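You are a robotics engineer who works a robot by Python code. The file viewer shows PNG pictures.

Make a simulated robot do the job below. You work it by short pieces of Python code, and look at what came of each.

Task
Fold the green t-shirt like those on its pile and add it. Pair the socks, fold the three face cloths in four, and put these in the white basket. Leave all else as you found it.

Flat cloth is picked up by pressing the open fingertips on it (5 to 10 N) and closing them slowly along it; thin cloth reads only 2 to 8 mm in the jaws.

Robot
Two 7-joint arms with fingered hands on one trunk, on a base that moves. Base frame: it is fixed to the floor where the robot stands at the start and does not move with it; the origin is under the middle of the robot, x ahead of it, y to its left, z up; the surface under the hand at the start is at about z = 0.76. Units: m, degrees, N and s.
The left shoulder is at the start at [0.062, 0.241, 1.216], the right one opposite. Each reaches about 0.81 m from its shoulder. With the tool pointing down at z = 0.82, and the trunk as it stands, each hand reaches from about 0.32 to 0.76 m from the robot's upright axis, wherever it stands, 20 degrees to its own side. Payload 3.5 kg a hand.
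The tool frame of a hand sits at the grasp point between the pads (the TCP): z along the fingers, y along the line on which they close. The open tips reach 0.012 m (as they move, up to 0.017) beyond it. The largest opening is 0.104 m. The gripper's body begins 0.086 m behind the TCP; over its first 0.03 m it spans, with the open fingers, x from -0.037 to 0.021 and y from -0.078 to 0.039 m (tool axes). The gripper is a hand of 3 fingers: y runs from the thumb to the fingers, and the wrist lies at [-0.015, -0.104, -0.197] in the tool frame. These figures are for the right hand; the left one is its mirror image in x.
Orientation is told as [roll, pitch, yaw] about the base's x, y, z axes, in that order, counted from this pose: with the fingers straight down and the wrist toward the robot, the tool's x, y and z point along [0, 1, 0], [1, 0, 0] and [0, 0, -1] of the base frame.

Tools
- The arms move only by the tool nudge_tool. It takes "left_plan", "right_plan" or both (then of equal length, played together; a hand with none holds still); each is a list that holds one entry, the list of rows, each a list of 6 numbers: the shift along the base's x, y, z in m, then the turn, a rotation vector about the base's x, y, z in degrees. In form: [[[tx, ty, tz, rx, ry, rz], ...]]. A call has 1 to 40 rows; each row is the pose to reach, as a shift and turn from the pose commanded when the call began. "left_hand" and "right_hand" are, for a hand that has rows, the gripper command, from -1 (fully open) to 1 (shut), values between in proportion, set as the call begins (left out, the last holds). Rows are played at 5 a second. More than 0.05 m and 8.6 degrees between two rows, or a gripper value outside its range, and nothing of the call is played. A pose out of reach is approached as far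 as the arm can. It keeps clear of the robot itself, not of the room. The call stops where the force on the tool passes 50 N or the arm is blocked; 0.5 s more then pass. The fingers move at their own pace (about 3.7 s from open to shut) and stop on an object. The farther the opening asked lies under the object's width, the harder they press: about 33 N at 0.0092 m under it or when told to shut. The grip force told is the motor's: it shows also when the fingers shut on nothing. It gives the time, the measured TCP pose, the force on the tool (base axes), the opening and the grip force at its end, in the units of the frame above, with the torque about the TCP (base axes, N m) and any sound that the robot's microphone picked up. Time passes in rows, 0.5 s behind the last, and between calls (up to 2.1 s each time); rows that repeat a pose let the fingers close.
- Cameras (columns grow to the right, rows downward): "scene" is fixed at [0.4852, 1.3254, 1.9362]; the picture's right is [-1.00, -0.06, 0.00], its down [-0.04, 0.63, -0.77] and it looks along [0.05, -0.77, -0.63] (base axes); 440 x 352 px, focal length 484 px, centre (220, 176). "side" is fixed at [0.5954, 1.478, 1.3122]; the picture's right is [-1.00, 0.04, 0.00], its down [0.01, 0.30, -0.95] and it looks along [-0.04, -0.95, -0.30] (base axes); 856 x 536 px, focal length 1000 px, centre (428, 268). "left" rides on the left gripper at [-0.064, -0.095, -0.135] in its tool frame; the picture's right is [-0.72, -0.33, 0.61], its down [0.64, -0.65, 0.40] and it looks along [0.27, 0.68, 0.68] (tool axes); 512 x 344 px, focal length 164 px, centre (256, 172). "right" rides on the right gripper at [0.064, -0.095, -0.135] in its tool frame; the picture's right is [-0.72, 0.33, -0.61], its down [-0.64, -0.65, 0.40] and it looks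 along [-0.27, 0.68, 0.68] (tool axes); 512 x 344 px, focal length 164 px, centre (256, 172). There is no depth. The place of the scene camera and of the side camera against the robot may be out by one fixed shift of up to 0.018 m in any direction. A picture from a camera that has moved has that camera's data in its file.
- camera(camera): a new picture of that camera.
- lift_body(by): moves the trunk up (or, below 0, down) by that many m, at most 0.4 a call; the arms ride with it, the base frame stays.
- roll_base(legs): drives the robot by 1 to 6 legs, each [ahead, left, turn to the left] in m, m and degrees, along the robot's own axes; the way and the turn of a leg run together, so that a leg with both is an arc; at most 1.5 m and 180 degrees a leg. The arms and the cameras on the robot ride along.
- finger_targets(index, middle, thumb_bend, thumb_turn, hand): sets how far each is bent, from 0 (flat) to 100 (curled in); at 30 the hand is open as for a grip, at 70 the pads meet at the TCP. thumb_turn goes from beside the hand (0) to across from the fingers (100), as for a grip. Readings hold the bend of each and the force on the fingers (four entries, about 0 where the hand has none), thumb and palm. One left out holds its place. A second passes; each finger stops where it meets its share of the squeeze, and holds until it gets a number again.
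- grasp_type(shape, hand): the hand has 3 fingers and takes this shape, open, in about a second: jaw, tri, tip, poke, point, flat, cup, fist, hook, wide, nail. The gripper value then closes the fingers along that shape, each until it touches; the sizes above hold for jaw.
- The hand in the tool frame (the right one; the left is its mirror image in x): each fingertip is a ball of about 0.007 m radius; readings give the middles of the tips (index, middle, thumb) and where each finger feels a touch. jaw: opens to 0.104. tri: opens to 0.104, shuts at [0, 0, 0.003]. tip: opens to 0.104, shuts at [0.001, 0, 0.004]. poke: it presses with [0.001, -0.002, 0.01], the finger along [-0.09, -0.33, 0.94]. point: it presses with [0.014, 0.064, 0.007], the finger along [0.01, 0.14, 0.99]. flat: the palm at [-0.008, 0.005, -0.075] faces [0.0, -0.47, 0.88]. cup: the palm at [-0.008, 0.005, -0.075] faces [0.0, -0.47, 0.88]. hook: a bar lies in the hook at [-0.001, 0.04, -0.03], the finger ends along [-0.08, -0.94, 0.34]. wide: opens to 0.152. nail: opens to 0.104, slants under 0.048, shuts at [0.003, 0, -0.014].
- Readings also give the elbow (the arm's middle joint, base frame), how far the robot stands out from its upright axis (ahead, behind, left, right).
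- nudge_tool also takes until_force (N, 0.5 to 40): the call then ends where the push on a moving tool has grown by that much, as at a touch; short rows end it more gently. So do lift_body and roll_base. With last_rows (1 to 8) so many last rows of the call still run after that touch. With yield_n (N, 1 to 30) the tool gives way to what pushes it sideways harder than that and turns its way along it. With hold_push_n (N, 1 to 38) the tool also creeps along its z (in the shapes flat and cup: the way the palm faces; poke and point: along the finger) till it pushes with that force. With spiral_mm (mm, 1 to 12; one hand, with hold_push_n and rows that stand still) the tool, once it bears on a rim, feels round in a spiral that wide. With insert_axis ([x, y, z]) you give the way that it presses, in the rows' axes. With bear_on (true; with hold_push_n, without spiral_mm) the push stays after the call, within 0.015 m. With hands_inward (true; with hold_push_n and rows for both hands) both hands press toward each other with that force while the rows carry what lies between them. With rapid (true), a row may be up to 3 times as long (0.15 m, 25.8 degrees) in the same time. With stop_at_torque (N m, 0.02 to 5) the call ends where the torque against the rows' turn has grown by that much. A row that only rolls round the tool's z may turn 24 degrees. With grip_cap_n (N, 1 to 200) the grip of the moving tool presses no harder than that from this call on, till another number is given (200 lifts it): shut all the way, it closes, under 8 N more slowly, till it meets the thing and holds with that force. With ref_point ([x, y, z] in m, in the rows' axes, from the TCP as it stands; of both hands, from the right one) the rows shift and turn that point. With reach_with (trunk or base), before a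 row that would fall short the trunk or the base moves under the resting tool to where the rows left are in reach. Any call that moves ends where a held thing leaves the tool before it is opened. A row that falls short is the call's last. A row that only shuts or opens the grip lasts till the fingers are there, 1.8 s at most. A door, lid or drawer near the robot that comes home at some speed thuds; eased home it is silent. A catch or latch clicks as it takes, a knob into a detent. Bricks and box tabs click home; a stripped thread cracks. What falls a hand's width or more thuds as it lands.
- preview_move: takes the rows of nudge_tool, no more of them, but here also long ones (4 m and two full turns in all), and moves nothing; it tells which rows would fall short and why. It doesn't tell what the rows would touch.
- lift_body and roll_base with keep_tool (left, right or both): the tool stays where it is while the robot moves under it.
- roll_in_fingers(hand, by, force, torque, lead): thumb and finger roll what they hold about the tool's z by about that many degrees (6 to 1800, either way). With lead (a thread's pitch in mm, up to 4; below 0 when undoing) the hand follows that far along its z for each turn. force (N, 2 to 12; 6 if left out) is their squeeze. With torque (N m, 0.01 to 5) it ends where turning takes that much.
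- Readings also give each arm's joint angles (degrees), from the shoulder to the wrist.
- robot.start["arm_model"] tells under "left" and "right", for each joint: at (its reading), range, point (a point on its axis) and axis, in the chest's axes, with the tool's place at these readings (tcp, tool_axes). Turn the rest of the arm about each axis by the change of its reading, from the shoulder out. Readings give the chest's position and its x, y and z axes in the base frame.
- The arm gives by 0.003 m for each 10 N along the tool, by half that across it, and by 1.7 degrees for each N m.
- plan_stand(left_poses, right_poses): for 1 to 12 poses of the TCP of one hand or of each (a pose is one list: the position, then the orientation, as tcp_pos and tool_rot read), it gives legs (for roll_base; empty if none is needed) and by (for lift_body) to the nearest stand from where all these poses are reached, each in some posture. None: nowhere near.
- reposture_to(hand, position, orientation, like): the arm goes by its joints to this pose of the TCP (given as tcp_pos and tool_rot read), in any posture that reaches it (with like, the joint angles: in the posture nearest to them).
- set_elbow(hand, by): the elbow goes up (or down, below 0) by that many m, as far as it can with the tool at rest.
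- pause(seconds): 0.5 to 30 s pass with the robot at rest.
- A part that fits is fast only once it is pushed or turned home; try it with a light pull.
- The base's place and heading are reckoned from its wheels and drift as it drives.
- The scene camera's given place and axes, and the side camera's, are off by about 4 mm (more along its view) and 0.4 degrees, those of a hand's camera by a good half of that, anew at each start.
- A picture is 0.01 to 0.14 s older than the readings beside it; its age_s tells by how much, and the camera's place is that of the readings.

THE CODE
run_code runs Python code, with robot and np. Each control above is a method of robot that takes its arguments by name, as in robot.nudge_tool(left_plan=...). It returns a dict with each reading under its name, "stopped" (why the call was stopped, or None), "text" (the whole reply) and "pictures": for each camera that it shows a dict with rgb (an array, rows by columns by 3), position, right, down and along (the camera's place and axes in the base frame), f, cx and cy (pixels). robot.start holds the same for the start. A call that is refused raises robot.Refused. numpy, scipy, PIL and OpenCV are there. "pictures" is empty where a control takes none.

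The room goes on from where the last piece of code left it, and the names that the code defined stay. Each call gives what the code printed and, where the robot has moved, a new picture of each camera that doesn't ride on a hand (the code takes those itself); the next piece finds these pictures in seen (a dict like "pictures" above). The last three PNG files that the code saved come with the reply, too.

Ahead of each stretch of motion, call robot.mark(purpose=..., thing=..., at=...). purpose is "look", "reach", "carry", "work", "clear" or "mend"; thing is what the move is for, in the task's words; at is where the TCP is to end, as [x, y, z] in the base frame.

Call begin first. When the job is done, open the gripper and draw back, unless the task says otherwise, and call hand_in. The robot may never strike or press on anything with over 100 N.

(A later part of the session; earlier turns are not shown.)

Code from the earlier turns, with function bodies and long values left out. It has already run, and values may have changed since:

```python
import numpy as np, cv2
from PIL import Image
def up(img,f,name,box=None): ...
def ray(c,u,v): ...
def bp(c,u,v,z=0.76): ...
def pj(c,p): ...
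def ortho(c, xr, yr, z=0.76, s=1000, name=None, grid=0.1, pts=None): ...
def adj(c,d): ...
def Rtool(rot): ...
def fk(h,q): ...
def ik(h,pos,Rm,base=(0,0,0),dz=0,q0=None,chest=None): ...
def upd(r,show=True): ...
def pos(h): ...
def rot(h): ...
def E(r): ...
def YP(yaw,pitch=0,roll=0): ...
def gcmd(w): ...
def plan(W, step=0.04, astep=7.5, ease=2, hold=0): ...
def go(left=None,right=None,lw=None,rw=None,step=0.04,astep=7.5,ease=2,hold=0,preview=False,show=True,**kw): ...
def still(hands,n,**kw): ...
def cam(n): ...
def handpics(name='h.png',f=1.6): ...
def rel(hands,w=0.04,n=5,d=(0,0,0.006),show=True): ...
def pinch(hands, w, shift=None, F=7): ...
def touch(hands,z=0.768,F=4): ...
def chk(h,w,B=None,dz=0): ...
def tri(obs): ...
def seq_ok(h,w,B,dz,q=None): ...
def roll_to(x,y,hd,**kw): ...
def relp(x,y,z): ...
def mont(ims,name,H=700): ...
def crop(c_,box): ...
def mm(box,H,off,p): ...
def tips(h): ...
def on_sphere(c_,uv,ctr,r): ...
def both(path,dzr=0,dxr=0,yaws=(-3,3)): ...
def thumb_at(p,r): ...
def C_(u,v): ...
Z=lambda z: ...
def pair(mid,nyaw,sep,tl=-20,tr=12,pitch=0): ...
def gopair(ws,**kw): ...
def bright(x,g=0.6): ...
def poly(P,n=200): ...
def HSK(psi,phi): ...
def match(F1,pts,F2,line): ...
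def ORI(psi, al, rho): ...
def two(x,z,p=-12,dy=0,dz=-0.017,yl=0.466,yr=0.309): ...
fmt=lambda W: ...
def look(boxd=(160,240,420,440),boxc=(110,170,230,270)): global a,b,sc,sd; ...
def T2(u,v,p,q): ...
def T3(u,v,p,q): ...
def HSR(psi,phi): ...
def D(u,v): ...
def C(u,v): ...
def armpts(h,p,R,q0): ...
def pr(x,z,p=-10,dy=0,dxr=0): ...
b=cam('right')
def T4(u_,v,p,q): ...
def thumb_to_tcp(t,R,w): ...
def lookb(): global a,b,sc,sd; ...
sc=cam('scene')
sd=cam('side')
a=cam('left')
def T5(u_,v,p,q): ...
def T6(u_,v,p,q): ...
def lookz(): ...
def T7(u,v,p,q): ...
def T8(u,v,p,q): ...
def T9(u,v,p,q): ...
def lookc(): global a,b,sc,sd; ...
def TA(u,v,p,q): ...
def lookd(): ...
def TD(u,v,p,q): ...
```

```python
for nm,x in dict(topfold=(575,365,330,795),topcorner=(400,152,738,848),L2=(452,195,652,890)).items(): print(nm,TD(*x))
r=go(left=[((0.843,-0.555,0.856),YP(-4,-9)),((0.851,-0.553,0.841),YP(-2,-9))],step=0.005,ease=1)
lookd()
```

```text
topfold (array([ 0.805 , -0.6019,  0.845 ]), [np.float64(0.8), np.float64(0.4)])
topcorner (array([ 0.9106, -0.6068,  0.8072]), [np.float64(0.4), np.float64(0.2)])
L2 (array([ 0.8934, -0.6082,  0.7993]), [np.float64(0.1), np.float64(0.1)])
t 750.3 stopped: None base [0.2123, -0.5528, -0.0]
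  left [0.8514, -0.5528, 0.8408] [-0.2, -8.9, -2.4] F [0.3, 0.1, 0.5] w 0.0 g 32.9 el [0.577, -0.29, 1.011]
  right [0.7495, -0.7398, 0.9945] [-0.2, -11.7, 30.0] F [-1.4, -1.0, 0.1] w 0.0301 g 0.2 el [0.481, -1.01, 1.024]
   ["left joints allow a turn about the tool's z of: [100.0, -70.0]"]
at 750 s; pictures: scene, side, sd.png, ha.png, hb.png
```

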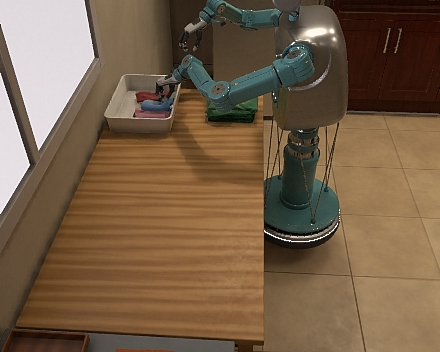

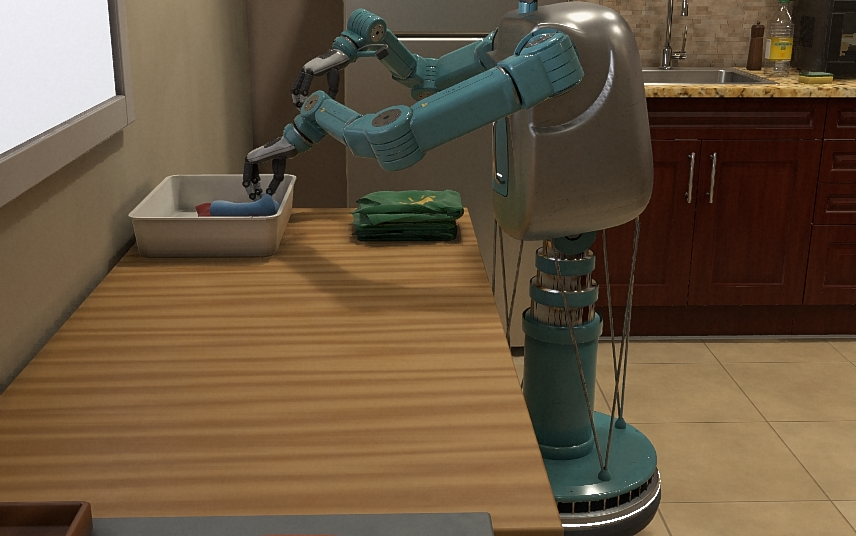

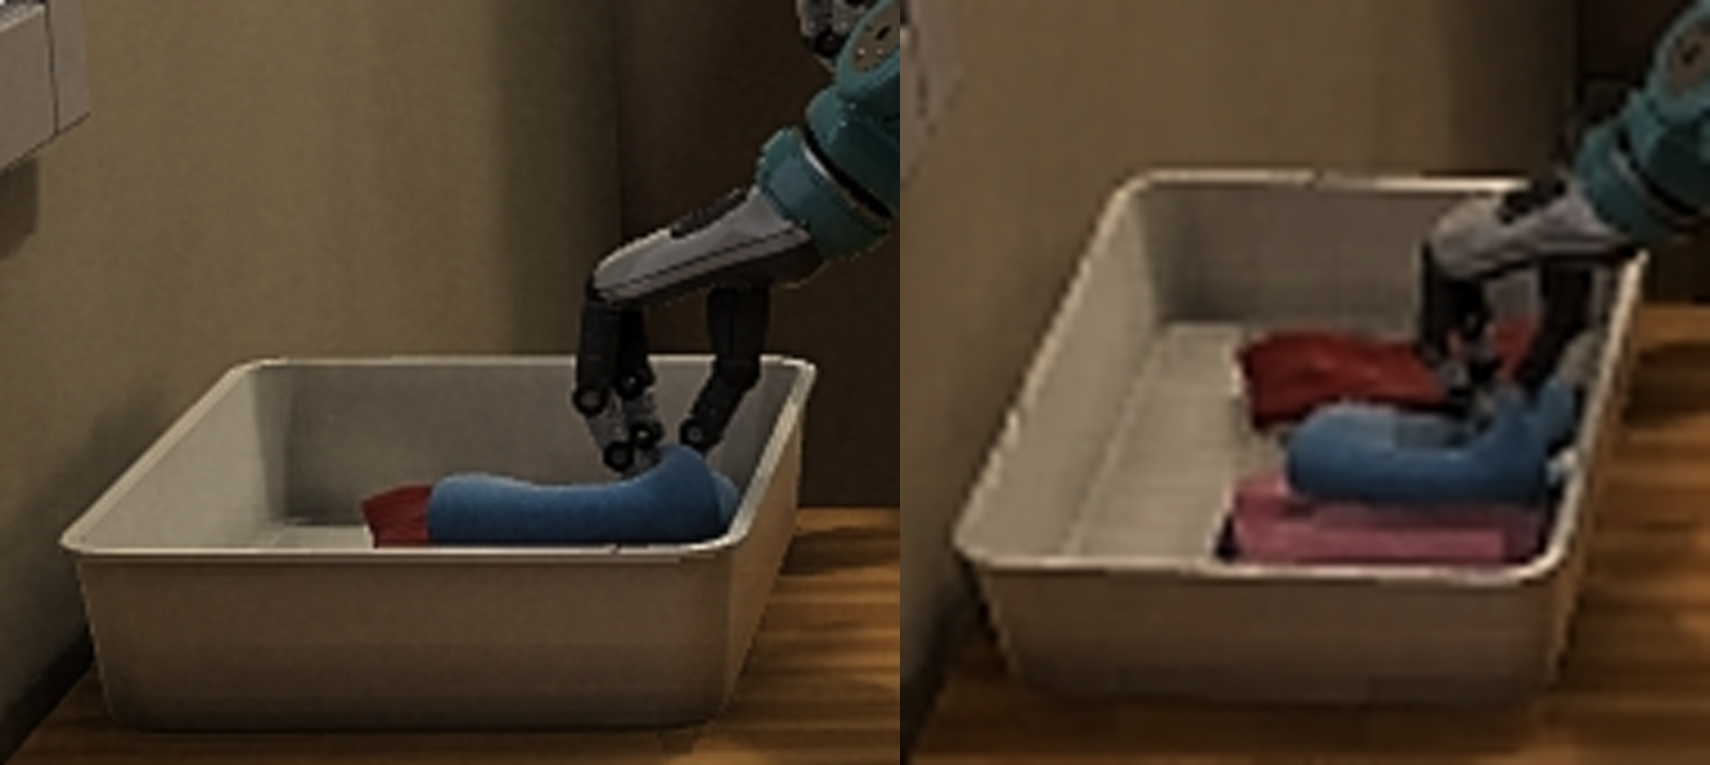

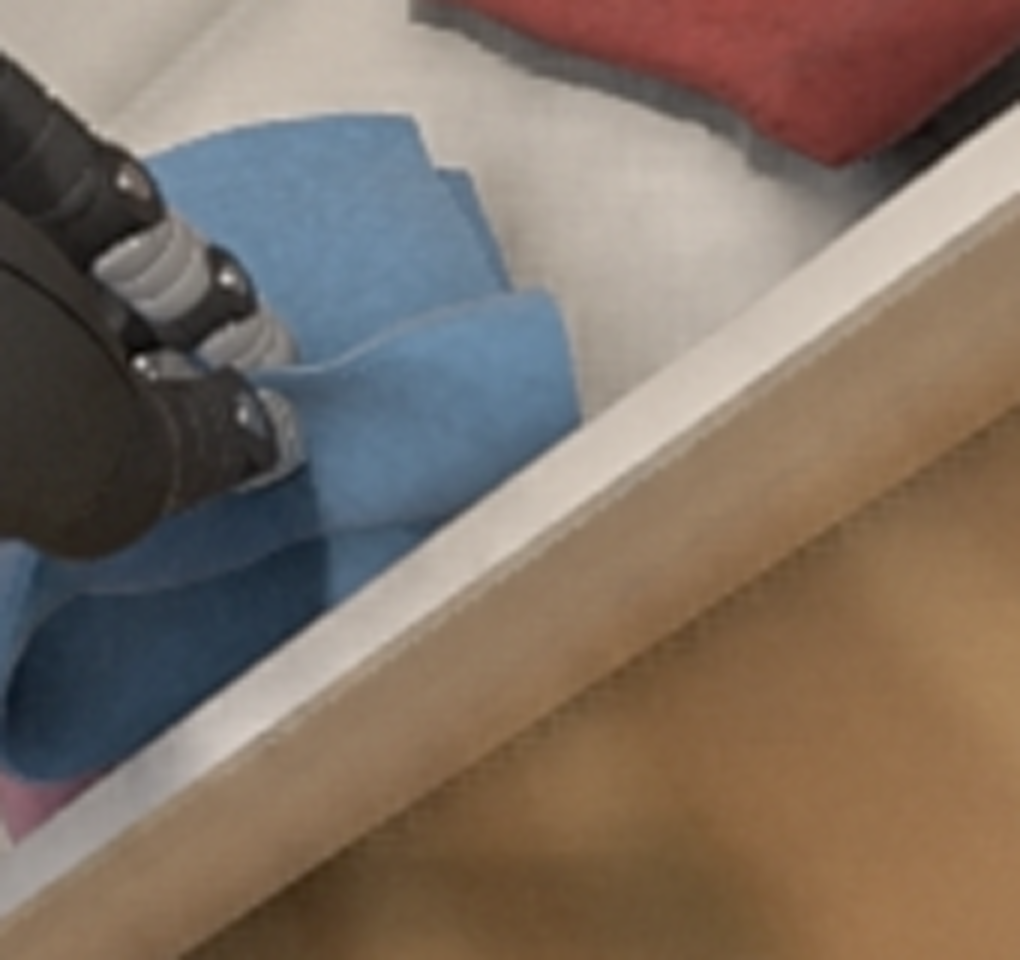

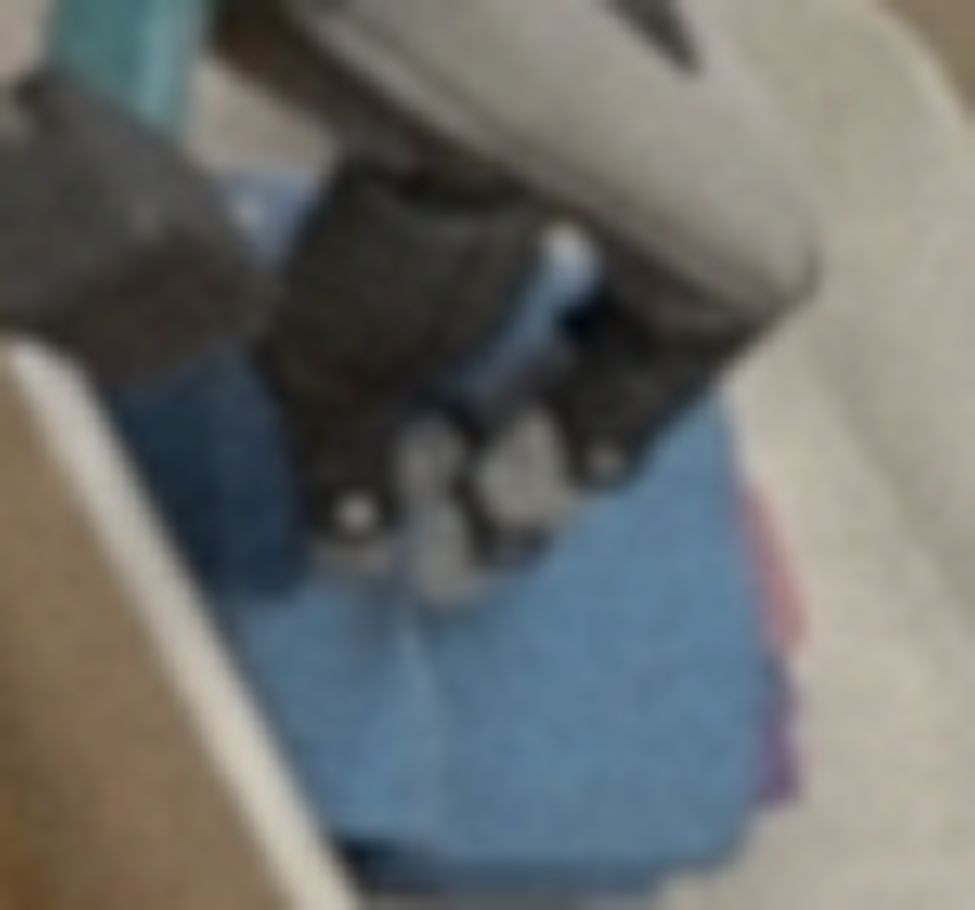

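```python
robot.mark(purpose='clear',thing='blue face cloth',at=[0.885,-0.52,0.92])
r=go(left=[((0.862,-0.553,0.850),YP(-2,-7))],lw=0.036,step=0.002,astep=1.2,ease=0,hold=3)
r=go(left=[((0.866,-0.55,0.88),YP(0,-6)),((0.885,-0.505,0.92),YP(2,-5))],step=0.014,ease=1)
lookd()
def orth2(z=0.815,xr=(0.78,1.04),yr=(-0.66,-0.40),s=3200,name='sd.png'):
    ims=[]
    for c_ in (a,b):
        ortho(c_,xr,yr,z=z,s=s,grid=0.02,name='/tmp/o_.png'); ims.append(np.array(Image.open('/tmp/o_.png')))
    Image.fromarray(bright(np.concatenate(ims,1),0.9)).save(name)
orth2(name='o.png')
```

```text
t 752.6 stopped: None base [0.2123, -0.5528, -0.0]
  left [0.8617, -0.5529, 0.8506] [0.1, -7.3, -2.0] F [0.3, 0.1, -0.2] w 0.0367 g 0.0 el [0.582, -0.299, 1.02]
  right [0.7495, -0.7398, 0.9945] [-0.2, -11.7, 30.0] F [-1.3, -1.0, 0.2] w 0.0301 g 0.0 el [0.481, -1.01, 1.024]
   ["left joints allow a turn about the tool's z of: [90.0, -60.0]"]
t 754.6 stopped: None base [0.2123, -0.5528, -0.0]
  left [0.885, -0.5053, 0.9198] [-0.1, -5.1, 2.2] F [0.8, -0.3, -0.3] w 0.0367 g 0.1 el [0.593, -0.278, 1.058]
  right [0.7495, -0.7397, 0.9945] [-0.2, -11.7, 30.0] F [-1.4, -1.0, 0.1] w 0.0301 g 0.1 el [0.481, -1.01, 1.024]
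   ["left joints allow a turn about the tool's z of: [80.0, -60.0]"]
at 755 s; pictures: scene, side, hb.png, o_.png, o.png
```

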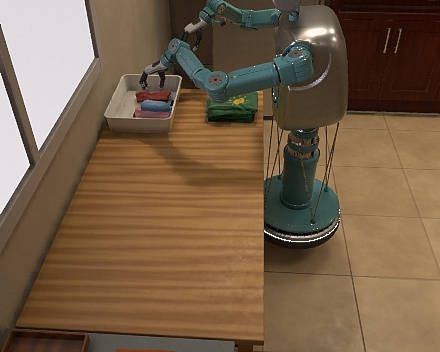

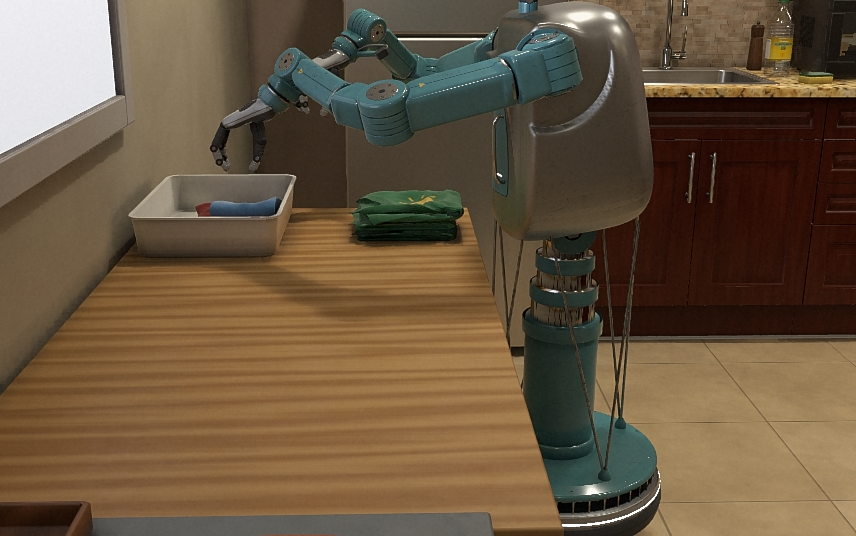

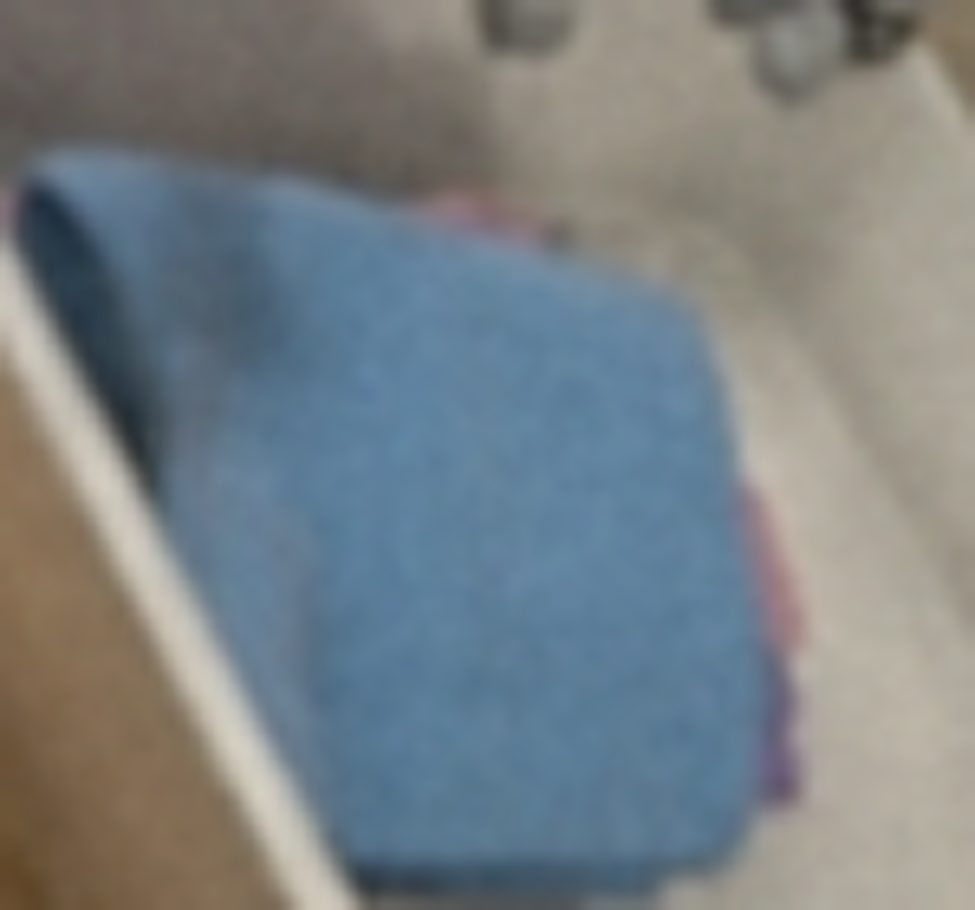

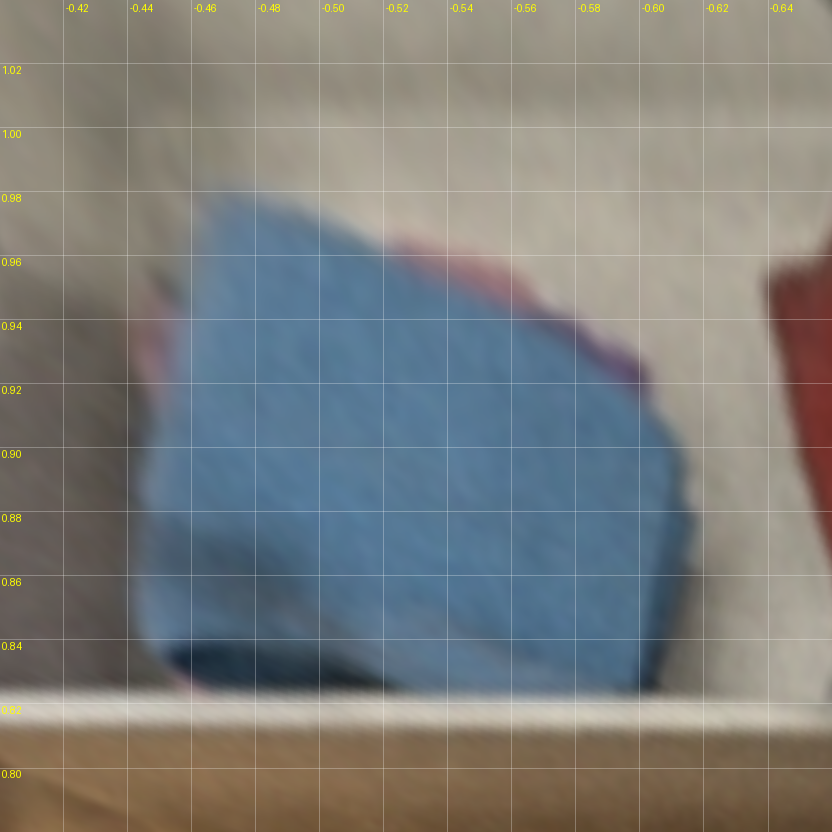

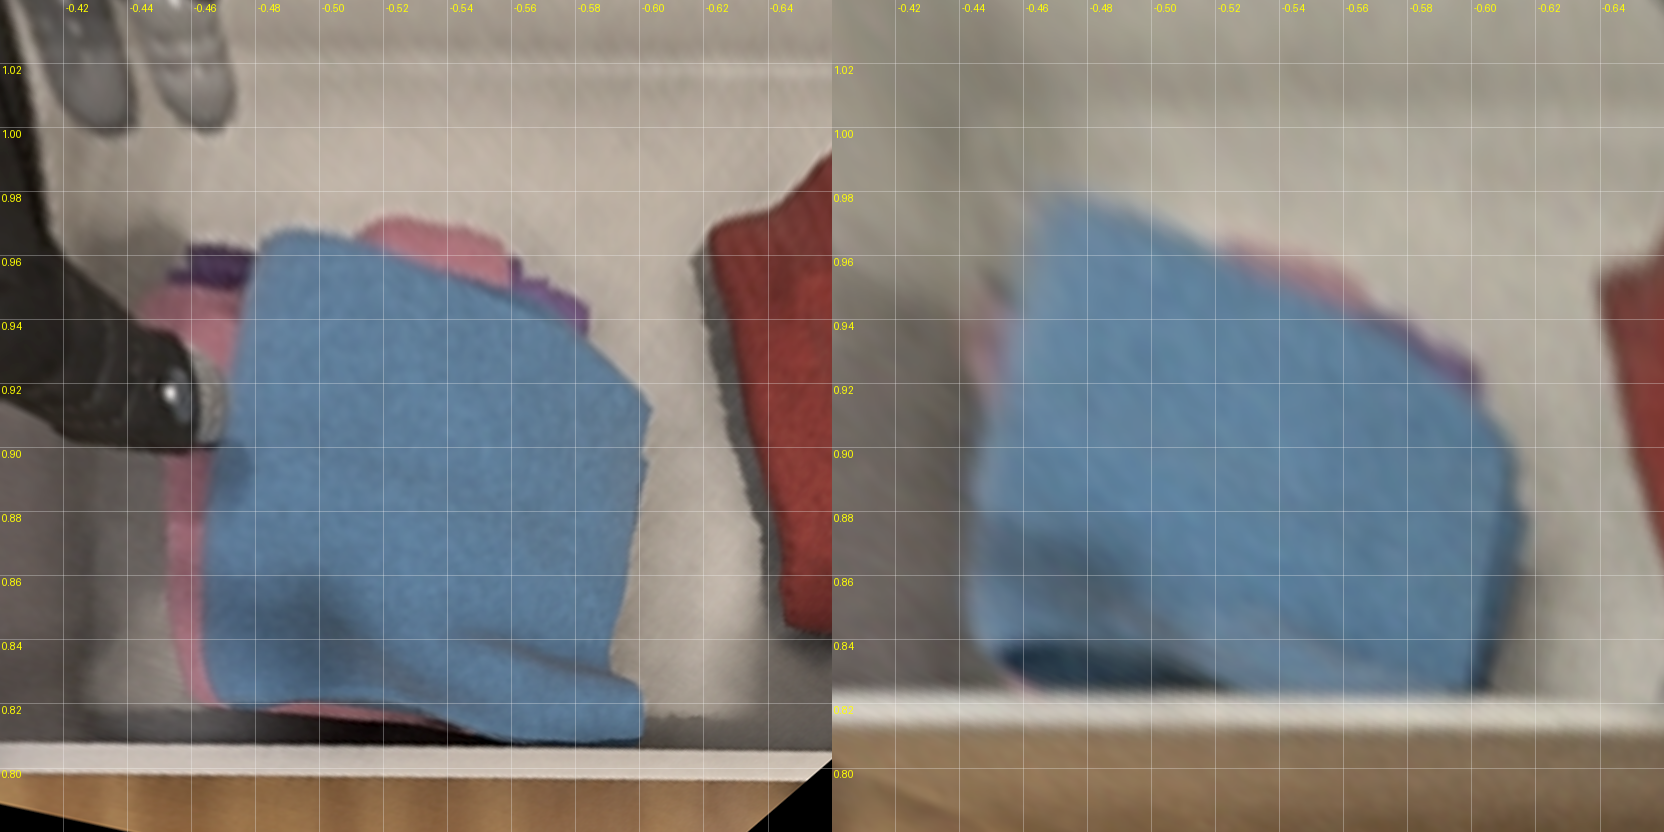

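```python
Image.fromarray(cv2.resize(bright(a['rgb'],0.9)[100:300,240:450],None,fx=5,fy=5,interpolation=cv2.INTER_CUBIC)).save('ha.png')
S=cv2.resize(bright(sd['rgb'],0.8)[165:262,125:305],None,fx=7,fy=7,interpolation=cv2.INTER_CUBIC); Image.fromarray(S).save('sd.png')
C=cv2.resize(bright(sc['rgb'],0.8)[70:136,100:188],None,fx=13,fy=13,interpolation=cv2.INTER_CUBIC); Image.fromarray(C).save('sc.png')
```

```text
at 755 s; pictures: ha.png, sd.png, sc.png
```

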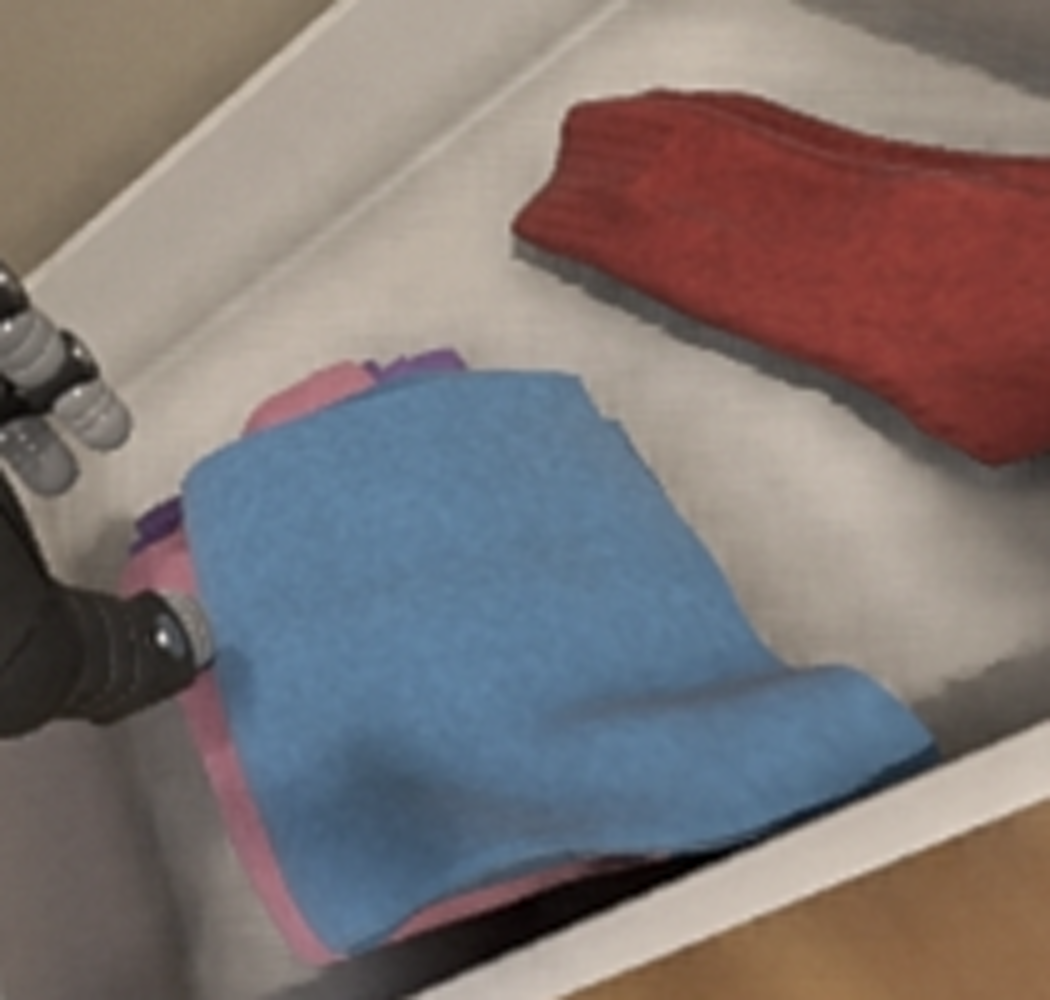

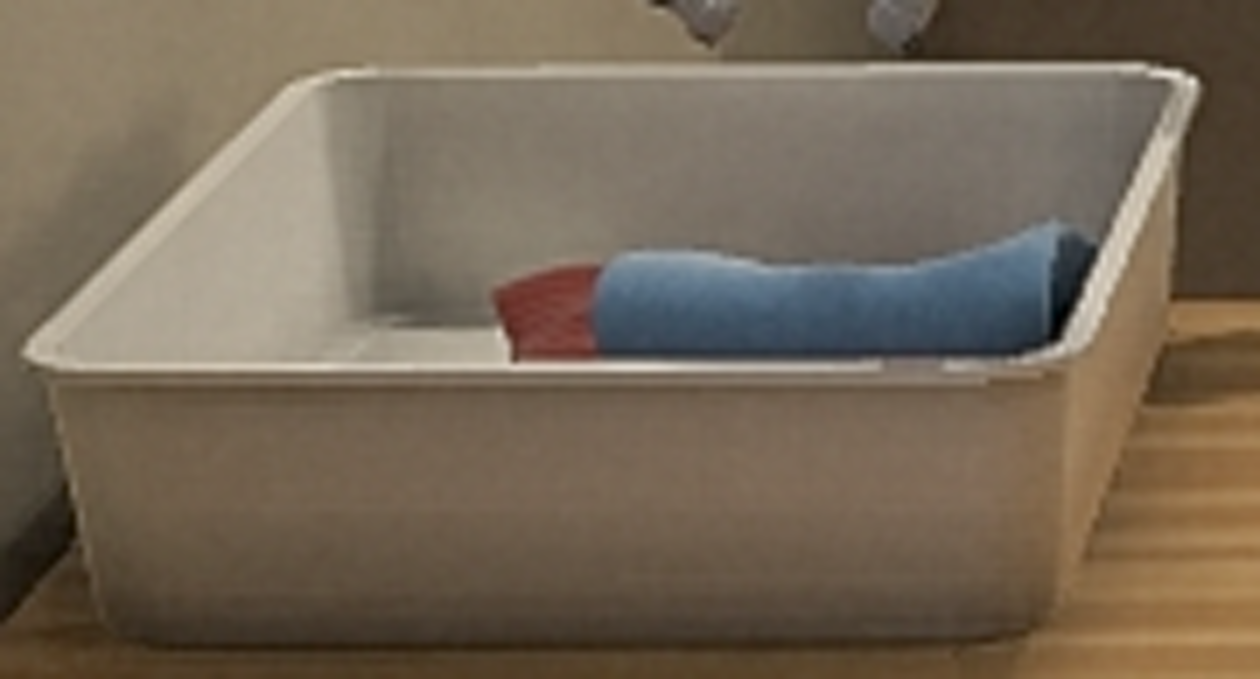

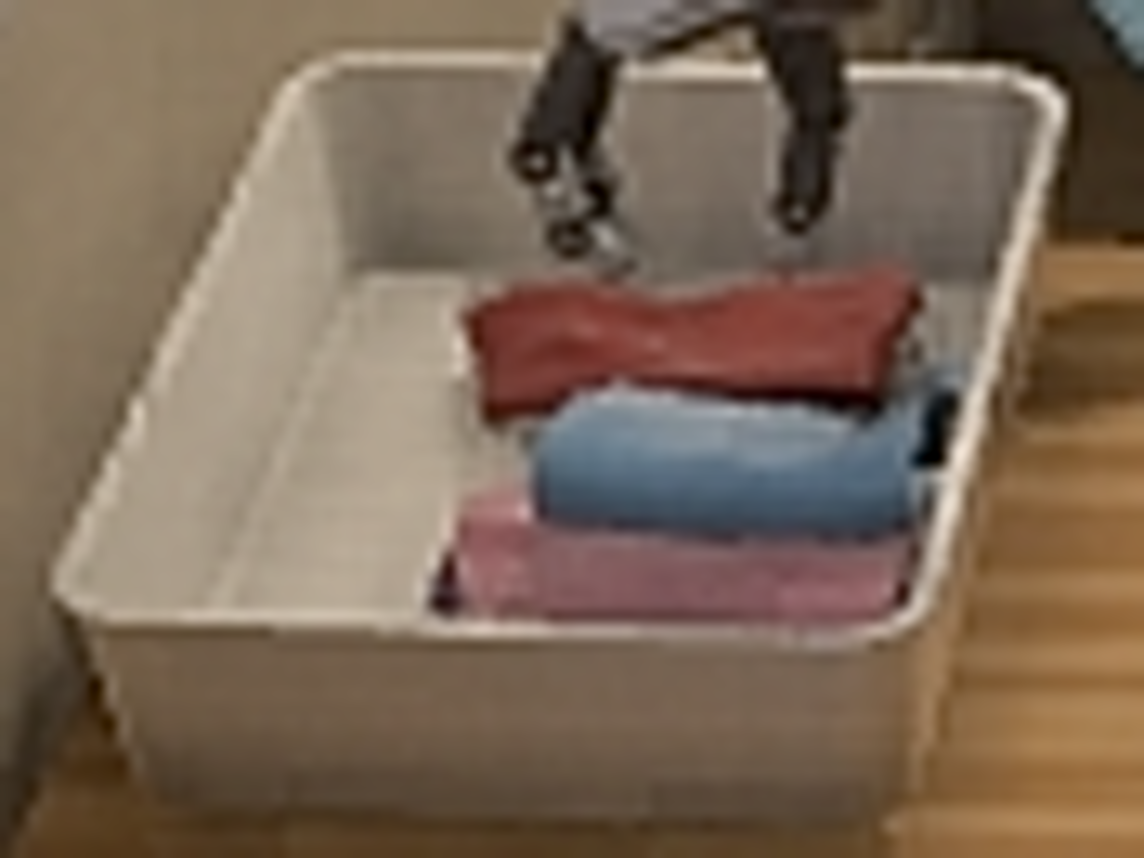

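```python
WL=[((0.83,-0.47,0.965),YP(2,-4)),((0.70,-0.36,0.98),YP(0,0))]
WR=[((0.73,-0.755,0.997),YP(24,-8)),((0.69,-0.785,0.995),YP(12,0))]
robot.mark(purpose='clear',thing='white basket',at=[0.70,-0.36,0.98])
r=go(left=WL,right=WR,lw=0.1,rw=0.1,step=0.025,astep=4,ease=2,hold=2)
sc=cam('scene'); sd=cam('side'); a=cam('left'); b=cam('right')
s0=robot.start['pictures']
Image.fromarray(cv2.resize(np.concatenate([s0['scene']['rgb'],sc['rgb']],1),None,fx=2,fy=2,interpolation=cv2.INTER_CUBIC)).save('cmp_scene.png')
Image.fromarray(np.concatenate([s0['side']['rgb'],sd['rgb']],1)).save('cmp_side.png')
Image.fromarray(cv2.resize(bright(np.concatenate([a['rgb'],b['rgb']],1),0.85),None,fx=1.8,fy=1.8,interpolation=cv2.INTER_CUBIC)).save('hands.png')
```

```text
t 757.4 stopped: None base [0.2123, -0.5528, -0.0]
  left [0.6997, -0.3594, 0.9797] [-0.1, 0.1, 0.0] F [1.7, -1.0, 0.0] w 0.098 g 0.3 el [0.509, -0.101, 1.069]
  right [0.6899, -0.7853, 0.9954] [0.2, -0.1, 12.3] F [-0.3, 0.2, -0.8] w 0.0963 g 0.0 el [0.471, -1.028, 1.044]
   ["left joints allow a turn about the tool's z of: [220.0, -130.0]", "right joints allow a turn about the tool's z of: [140.0, -210.0]"]
at 757 s; pictures: scene, side, cmp_scene.png, cmp_side.png, hands.png
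```

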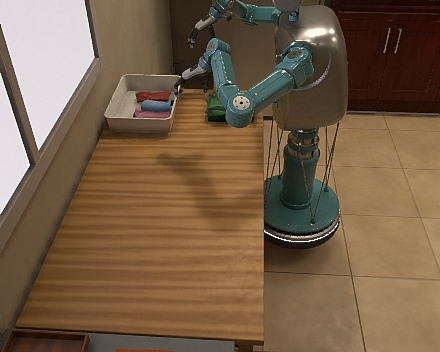

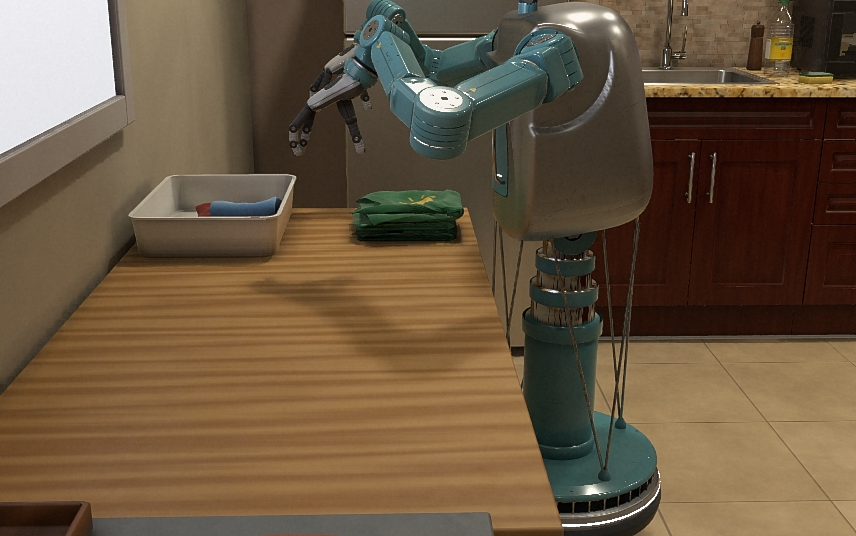

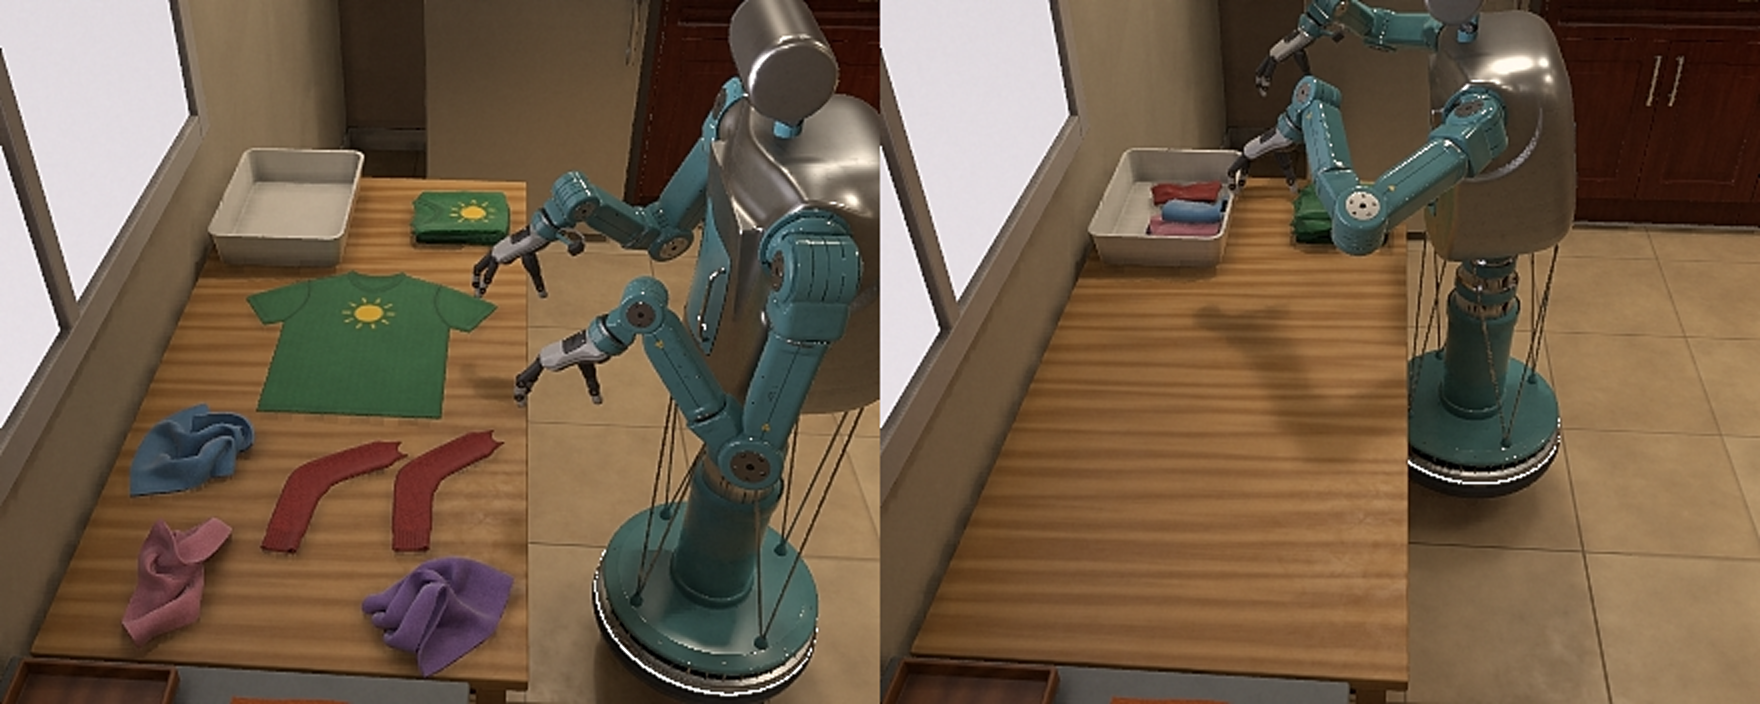

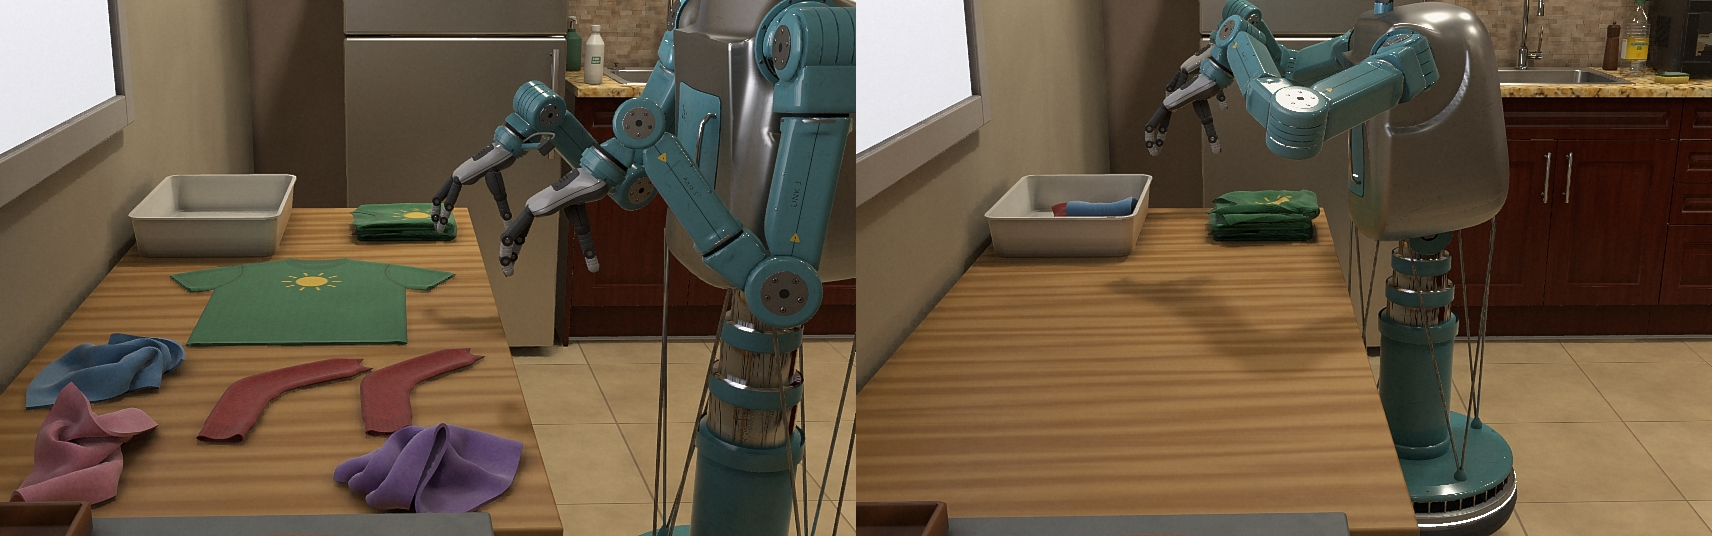

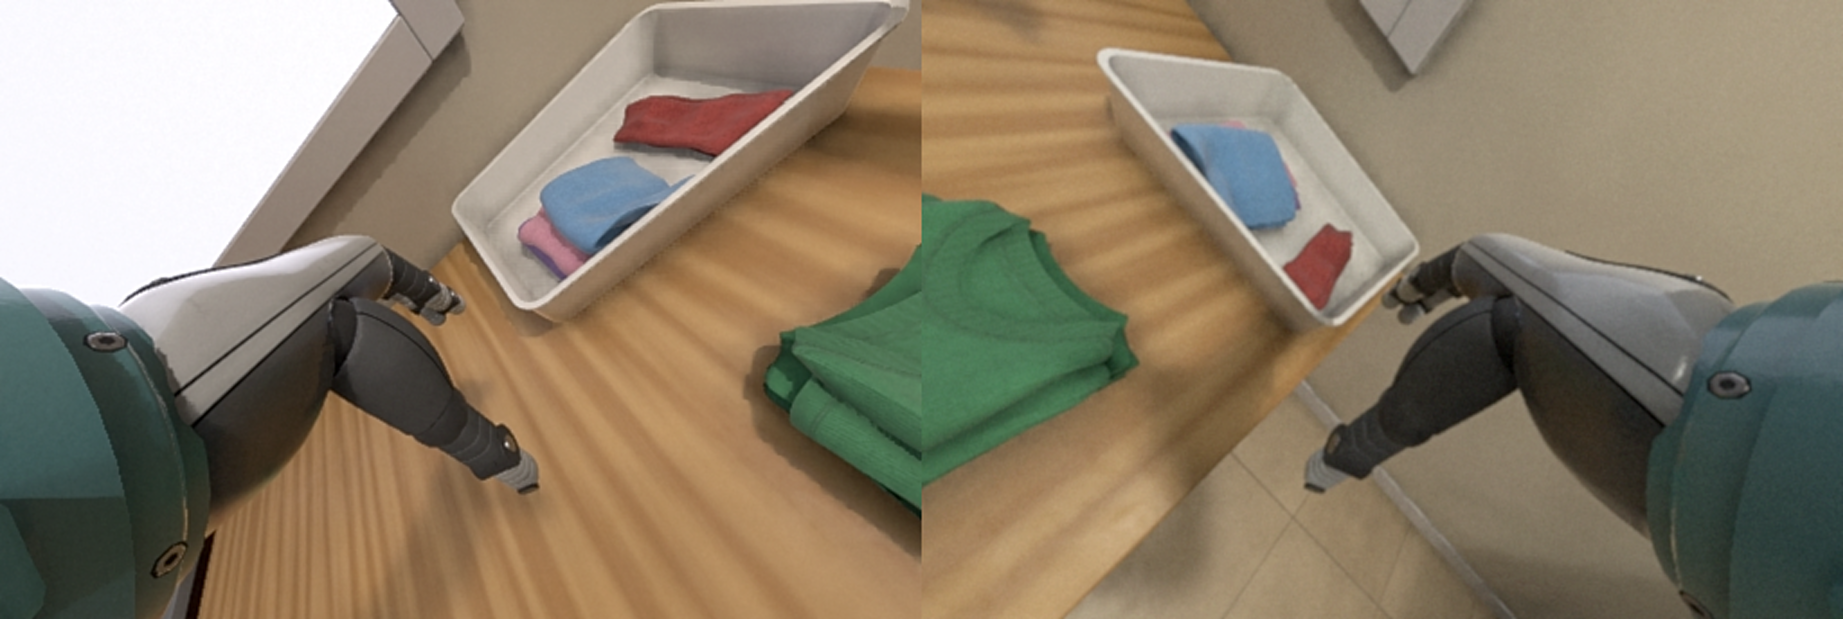

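Request:
hand_in()

```text
Handed in.
```

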